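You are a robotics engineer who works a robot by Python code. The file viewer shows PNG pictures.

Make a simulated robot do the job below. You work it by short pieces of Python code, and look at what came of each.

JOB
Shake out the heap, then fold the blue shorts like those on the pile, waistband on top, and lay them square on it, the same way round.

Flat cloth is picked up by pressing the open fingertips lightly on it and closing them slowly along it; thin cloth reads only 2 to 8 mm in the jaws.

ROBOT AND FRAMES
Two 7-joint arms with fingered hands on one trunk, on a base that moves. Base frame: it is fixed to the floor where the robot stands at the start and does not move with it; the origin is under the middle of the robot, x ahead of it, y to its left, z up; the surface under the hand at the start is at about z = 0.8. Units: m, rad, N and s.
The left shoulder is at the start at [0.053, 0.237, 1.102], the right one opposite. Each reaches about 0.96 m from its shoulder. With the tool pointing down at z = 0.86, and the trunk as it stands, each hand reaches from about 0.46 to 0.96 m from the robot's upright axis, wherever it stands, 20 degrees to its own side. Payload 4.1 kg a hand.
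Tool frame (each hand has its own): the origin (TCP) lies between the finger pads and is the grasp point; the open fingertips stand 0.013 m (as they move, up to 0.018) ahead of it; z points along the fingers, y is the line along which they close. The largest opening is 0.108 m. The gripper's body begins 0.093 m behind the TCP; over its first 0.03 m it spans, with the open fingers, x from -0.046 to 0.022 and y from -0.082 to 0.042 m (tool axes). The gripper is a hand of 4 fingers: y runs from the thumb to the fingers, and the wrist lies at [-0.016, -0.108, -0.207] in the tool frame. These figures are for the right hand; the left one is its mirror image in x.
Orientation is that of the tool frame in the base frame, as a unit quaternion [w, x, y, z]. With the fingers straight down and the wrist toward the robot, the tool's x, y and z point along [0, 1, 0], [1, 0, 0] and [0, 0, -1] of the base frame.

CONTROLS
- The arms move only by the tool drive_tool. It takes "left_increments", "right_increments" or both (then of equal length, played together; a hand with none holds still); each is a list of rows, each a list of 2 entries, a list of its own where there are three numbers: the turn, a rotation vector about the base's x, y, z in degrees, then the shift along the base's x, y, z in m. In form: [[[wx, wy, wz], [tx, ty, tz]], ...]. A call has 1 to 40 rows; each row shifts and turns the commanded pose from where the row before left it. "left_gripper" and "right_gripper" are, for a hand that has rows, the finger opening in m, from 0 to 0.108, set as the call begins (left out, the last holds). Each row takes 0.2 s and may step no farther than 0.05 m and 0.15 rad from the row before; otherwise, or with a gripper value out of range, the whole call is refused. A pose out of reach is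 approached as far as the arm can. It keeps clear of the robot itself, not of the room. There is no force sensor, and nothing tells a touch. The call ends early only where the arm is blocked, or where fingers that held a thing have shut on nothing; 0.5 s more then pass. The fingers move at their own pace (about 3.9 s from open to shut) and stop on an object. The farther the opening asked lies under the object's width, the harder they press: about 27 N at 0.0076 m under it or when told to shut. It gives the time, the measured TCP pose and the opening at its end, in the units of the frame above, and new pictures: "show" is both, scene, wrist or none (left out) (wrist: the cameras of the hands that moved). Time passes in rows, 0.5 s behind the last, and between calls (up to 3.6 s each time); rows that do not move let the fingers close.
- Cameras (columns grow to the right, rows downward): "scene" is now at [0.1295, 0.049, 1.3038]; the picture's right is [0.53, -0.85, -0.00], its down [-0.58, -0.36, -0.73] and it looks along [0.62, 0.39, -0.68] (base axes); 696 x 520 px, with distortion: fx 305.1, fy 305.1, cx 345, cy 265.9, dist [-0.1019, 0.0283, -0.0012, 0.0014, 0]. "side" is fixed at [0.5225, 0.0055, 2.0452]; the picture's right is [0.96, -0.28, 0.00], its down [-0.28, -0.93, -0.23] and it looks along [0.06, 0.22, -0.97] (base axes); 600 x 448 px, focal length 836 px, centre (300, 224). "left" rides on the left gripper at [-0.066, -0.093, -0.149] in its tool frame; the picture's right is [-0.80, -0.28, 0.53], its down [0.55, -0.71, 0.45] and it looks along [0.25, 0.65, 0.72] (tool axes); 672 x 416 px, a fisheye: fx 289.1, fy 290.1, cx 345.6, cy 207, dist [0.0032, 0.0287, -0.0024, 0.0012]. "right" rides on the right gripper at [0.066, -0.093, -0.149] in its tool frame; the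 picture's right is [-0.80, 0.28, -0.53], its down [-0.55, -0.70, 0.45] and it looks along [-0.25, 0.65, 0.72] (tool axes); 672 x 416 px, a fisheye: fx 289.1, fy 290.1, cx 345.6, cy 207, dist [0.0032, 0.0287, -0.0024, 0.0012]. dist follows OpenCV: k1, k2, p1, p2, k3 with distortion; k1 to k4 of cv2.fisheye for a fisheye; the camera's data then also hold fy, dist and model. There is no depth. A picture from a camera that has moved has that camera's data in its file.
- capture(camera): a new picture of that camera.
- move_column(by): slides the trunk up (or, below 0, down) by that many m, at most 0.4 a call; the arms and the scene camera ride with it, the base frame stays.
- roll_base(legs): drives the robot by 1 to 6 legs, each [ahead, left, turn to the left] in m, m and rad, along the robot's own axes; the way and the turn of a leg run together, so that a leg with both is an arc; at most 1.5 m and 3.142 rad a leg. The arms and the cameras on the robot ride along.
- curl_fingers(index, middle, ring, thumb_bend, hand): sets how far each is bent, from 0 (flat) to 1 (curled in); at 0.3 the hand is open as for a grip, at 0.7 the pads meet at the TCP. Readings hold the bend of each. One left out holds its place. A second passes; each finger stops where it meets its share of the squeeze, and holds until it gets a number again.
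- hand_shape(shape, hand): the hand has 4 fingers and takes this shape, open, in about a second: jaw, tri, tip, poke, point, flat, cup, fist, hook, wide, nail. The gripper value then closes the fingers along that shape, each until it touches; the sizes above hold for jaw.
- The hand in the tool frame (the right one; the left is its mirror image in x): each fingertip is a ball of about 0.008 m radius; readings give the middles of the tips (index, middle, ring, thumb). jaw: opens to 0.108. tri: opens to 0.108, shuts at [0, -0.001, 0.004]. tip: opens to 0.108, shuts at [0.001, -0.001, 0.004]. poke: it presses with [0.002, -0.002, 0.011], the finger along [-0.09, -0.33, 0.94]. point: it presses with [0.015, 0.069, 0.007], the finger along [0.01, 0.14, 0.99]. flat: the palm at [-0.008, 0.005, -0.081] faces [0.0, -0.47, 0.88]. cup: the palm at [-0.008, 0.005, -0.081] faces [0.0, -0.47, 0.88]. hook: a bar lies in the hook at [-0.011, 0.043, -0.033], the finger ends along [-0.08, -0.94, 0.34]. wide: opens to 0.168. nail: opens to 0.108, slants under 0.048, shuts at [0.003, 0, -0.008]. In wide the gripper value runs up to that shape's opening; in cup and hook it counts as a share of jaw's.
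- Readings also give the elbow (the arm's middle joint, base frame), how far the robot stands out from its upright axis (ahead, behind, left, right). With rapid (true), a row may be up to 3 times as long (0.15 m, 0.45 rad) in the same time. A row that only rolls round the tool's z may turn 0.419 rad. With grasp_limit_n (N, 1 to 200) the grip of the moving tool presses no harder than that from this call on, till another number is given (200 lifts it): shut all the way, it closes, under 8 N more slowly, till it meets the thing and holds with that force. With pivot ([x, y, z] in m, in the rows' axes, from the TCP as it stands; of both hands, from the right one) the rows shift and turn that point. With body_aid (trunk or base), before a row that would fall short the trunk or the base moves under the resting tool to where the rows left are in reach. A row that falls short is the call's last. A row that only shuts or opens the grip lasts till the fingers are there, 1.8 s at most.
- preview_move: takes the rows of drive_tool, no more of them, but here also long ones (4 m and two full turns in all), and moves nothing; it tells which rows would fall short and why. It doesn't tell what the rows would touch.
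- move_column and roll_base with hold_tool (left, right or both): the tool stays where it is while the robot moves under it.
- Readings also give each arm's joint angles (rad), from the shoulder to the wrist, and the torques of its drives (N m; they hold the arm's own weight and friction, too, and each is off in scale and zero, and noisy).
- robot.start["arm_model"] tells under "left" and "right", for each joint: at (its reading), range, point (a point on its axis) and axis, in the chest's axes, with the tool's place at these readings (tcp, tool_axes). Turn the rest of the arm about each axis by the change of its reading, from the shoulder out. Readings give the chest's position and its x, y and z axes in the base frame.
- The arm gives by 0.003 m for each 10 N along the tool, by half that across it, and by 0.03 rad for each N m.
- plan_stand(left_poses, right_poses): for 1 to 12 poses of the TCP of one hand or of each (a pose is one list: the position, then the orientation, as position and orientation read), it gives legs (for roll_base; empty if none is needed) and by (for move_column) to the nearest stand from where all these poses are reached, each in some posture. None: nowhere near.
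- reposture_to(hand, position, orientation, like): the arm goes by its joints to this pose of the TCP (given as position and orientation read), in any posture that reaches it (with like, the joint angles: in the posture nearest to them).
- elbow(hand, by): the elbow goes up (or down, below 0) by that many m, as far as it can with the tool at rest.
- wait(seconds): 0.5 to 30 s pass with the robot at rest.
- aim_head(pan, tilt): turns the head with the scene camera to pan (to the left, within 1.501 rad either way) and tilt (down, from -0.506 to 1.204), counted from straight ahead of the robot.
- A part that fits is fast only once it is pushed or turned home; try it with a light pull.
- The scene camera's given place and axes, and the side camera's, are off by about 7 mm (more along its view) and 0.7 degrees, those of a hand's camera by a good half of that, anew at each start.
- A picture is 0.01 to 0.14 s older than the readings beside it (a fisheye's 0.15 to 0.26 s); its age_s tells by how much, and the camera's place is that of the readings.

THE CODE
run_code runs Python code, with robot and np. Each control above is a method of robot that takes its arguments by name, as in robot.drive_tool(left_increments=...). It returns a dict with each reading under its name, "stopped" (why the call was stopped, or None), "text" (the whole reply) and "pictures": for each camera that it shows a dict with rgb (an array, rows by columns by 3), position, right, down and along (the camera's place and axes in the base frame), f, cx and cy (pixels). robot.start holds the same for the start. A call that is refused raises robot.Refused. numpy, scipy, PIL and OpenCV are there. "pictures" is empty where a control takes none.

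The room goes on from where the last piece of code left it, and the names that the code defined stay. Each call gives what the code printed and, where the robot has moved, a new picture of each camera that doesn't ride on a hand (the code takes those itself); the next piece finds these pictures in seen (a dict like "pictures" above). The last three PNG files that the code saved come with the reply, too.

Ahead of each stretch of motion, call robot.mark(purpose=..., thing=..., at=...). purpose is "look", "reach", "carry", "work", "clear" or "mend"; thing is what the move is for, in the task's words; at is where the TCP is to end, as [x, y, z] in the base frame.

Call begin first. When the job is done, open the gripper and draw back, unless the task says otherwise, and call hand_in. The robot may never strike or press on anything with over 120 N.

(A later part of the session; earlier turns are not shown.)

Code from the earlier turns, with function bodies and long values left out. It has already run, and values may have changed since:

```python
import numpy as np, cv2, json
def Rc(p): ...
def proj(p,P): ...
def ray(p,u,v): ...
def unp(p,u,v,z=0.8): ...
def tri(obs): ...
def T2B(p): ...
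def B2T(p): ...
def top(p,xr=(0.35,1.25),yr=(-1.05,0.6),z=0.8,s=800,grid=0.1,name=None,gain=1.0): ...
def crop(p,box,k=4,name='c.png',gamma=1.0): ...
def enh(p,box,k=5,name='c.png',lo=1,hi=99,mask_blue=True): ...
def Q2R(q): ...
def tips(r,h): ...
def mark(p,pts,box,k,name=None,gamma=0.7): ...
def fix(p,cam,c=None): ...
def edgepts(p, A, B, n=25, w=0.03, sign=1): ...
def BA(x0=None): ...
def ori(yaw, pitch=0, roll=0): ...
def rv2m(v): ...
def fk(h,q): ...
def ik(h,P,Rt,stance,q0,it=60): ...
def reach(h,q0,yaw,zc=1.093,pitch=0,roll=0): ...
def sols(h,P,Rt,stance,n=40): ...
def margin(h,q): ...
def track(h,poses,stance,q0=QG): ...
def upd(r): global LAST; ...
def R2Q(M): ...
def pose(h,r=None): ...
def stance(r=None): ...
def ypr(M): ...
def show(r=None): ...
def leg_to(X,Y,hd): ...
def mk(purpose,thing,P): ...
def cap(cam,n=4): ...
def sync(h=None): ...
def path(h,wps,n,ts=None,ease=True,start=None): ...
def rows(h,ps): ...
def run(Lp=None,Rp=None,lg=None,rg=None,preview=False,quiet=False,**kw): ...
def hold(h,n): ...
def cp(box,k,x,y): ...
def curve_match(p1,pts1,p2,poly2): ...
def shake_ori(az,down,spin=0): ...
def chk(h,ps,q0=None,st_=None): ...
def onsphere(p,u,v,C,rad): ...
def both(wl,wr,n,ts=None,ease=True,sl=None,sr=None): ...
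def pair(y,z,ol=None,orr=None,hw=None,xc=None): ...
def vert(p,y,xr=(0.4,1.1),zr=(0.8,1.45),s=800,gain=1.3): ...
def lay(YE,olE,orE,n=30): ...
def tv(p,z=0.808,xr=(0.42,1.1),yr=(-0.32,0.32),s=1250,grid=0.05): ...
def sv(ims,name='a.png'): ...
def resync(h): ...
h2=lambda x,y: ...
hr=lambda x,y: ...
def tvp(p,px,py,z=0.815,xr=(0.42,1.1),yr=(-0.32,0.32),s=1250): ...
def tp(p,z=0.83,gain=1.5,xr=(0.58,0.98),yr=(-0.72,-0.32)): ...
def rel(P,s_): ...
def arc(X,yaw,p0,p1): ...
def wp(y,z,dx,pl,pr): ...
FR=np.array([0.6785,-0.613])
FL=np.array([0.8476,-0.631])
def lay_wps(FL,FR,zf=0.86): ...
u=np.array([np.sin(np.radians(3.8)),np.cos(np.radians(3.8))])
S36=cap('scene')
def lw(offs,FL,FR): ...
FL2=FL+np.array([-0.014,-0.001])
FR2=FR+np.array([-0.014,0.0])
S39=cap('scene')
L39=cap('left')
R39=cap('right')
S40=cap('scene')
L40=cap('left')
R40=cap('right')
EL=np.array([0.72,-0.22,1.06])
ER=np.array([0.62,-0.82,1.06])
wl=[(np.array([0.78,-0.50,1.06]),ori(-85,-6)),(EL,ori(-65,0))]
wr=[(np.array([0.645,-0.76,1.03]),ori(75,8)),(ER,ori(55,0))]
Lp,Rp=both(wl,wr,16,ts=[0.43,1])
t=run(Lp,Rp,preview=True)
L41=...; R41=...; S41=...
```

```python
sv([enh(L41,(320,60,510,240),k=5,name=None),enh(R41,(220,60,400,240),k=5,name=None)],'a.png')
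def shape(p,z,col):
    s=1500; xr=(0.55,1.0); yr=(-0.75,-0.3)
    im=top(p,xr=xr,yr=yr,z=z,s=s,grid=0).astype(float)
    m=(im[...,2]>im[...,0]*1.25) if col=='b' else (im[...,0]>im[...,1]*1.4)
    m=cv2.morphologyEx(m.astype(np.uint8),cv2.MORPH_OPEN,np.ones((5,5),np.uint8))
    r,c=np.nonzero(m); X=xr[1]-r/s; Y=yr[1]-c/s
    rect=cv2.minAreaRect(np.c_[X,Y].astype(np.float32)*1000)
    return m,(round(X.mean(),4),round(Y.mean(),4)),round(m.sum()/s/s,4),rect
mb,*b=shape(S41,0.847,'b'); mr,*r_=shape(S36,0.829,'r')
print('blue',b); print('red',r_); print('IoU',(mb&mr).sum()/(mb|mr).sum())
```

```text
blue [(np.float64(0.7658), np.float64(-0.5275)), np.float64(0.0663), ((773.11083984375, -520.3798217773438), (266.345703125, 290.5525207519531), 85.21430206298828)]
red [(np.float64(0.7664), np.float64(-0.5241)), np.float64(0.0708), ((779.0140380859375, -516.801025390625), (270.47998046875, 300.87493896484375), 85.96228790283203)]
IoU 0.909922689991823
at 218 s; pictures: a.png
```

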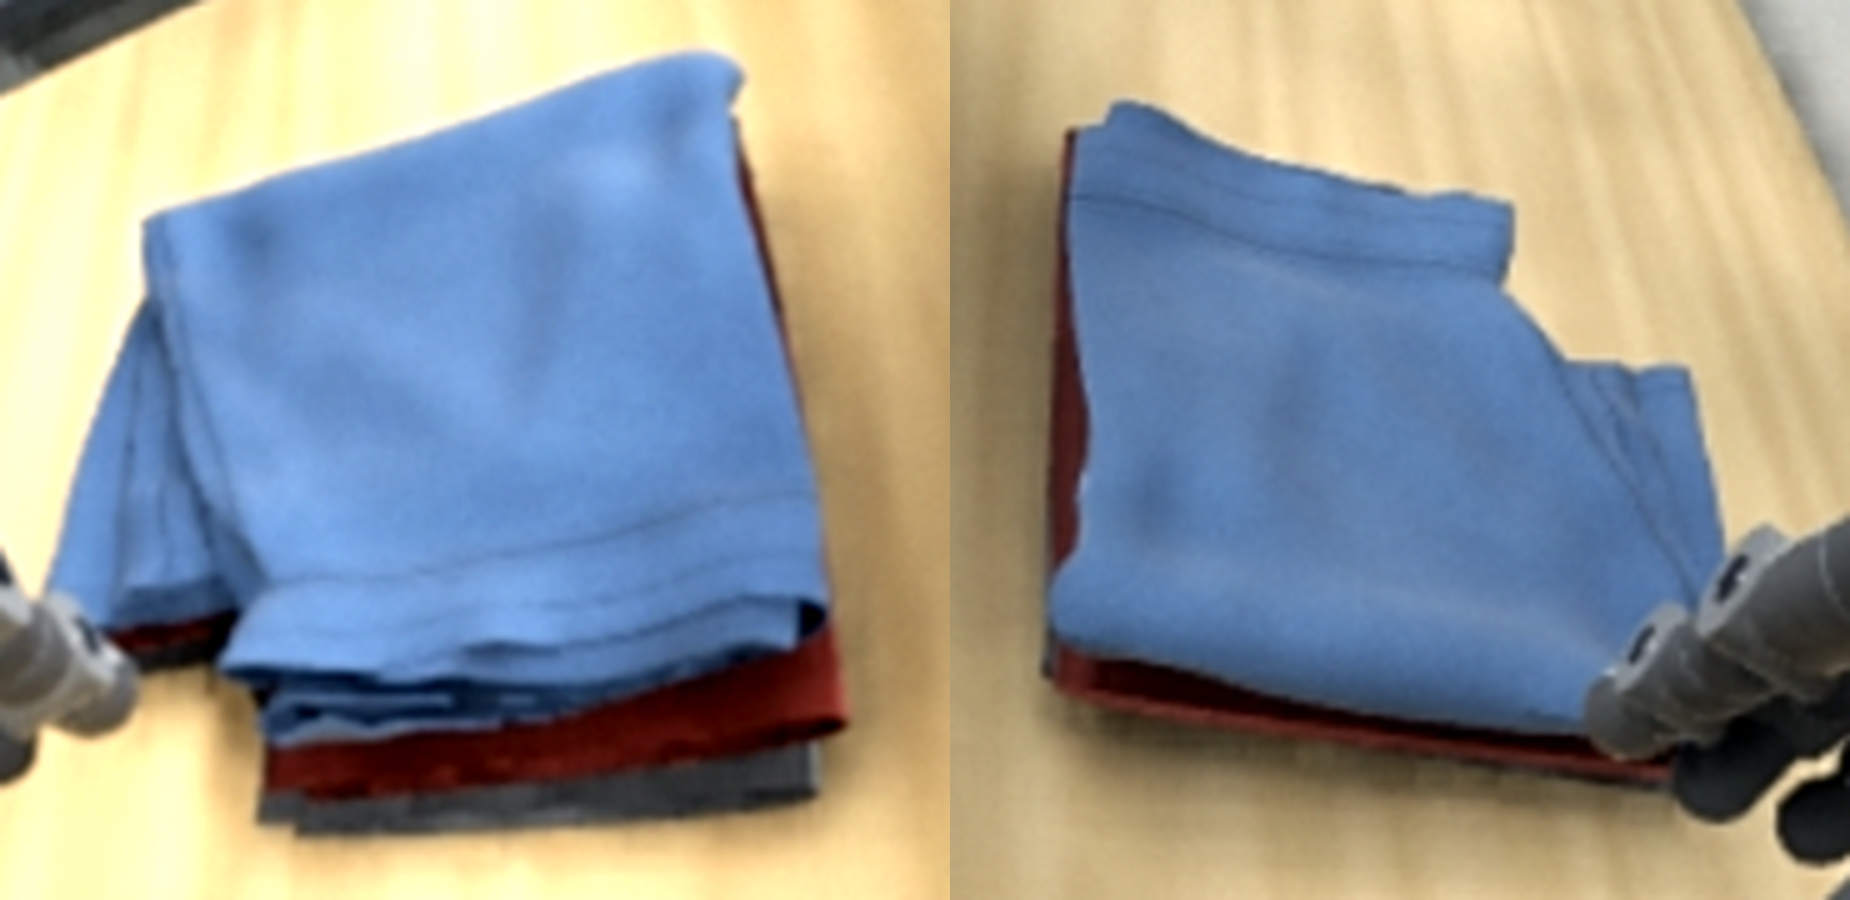

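Request:
hand_in()

```text
Handed in.
```

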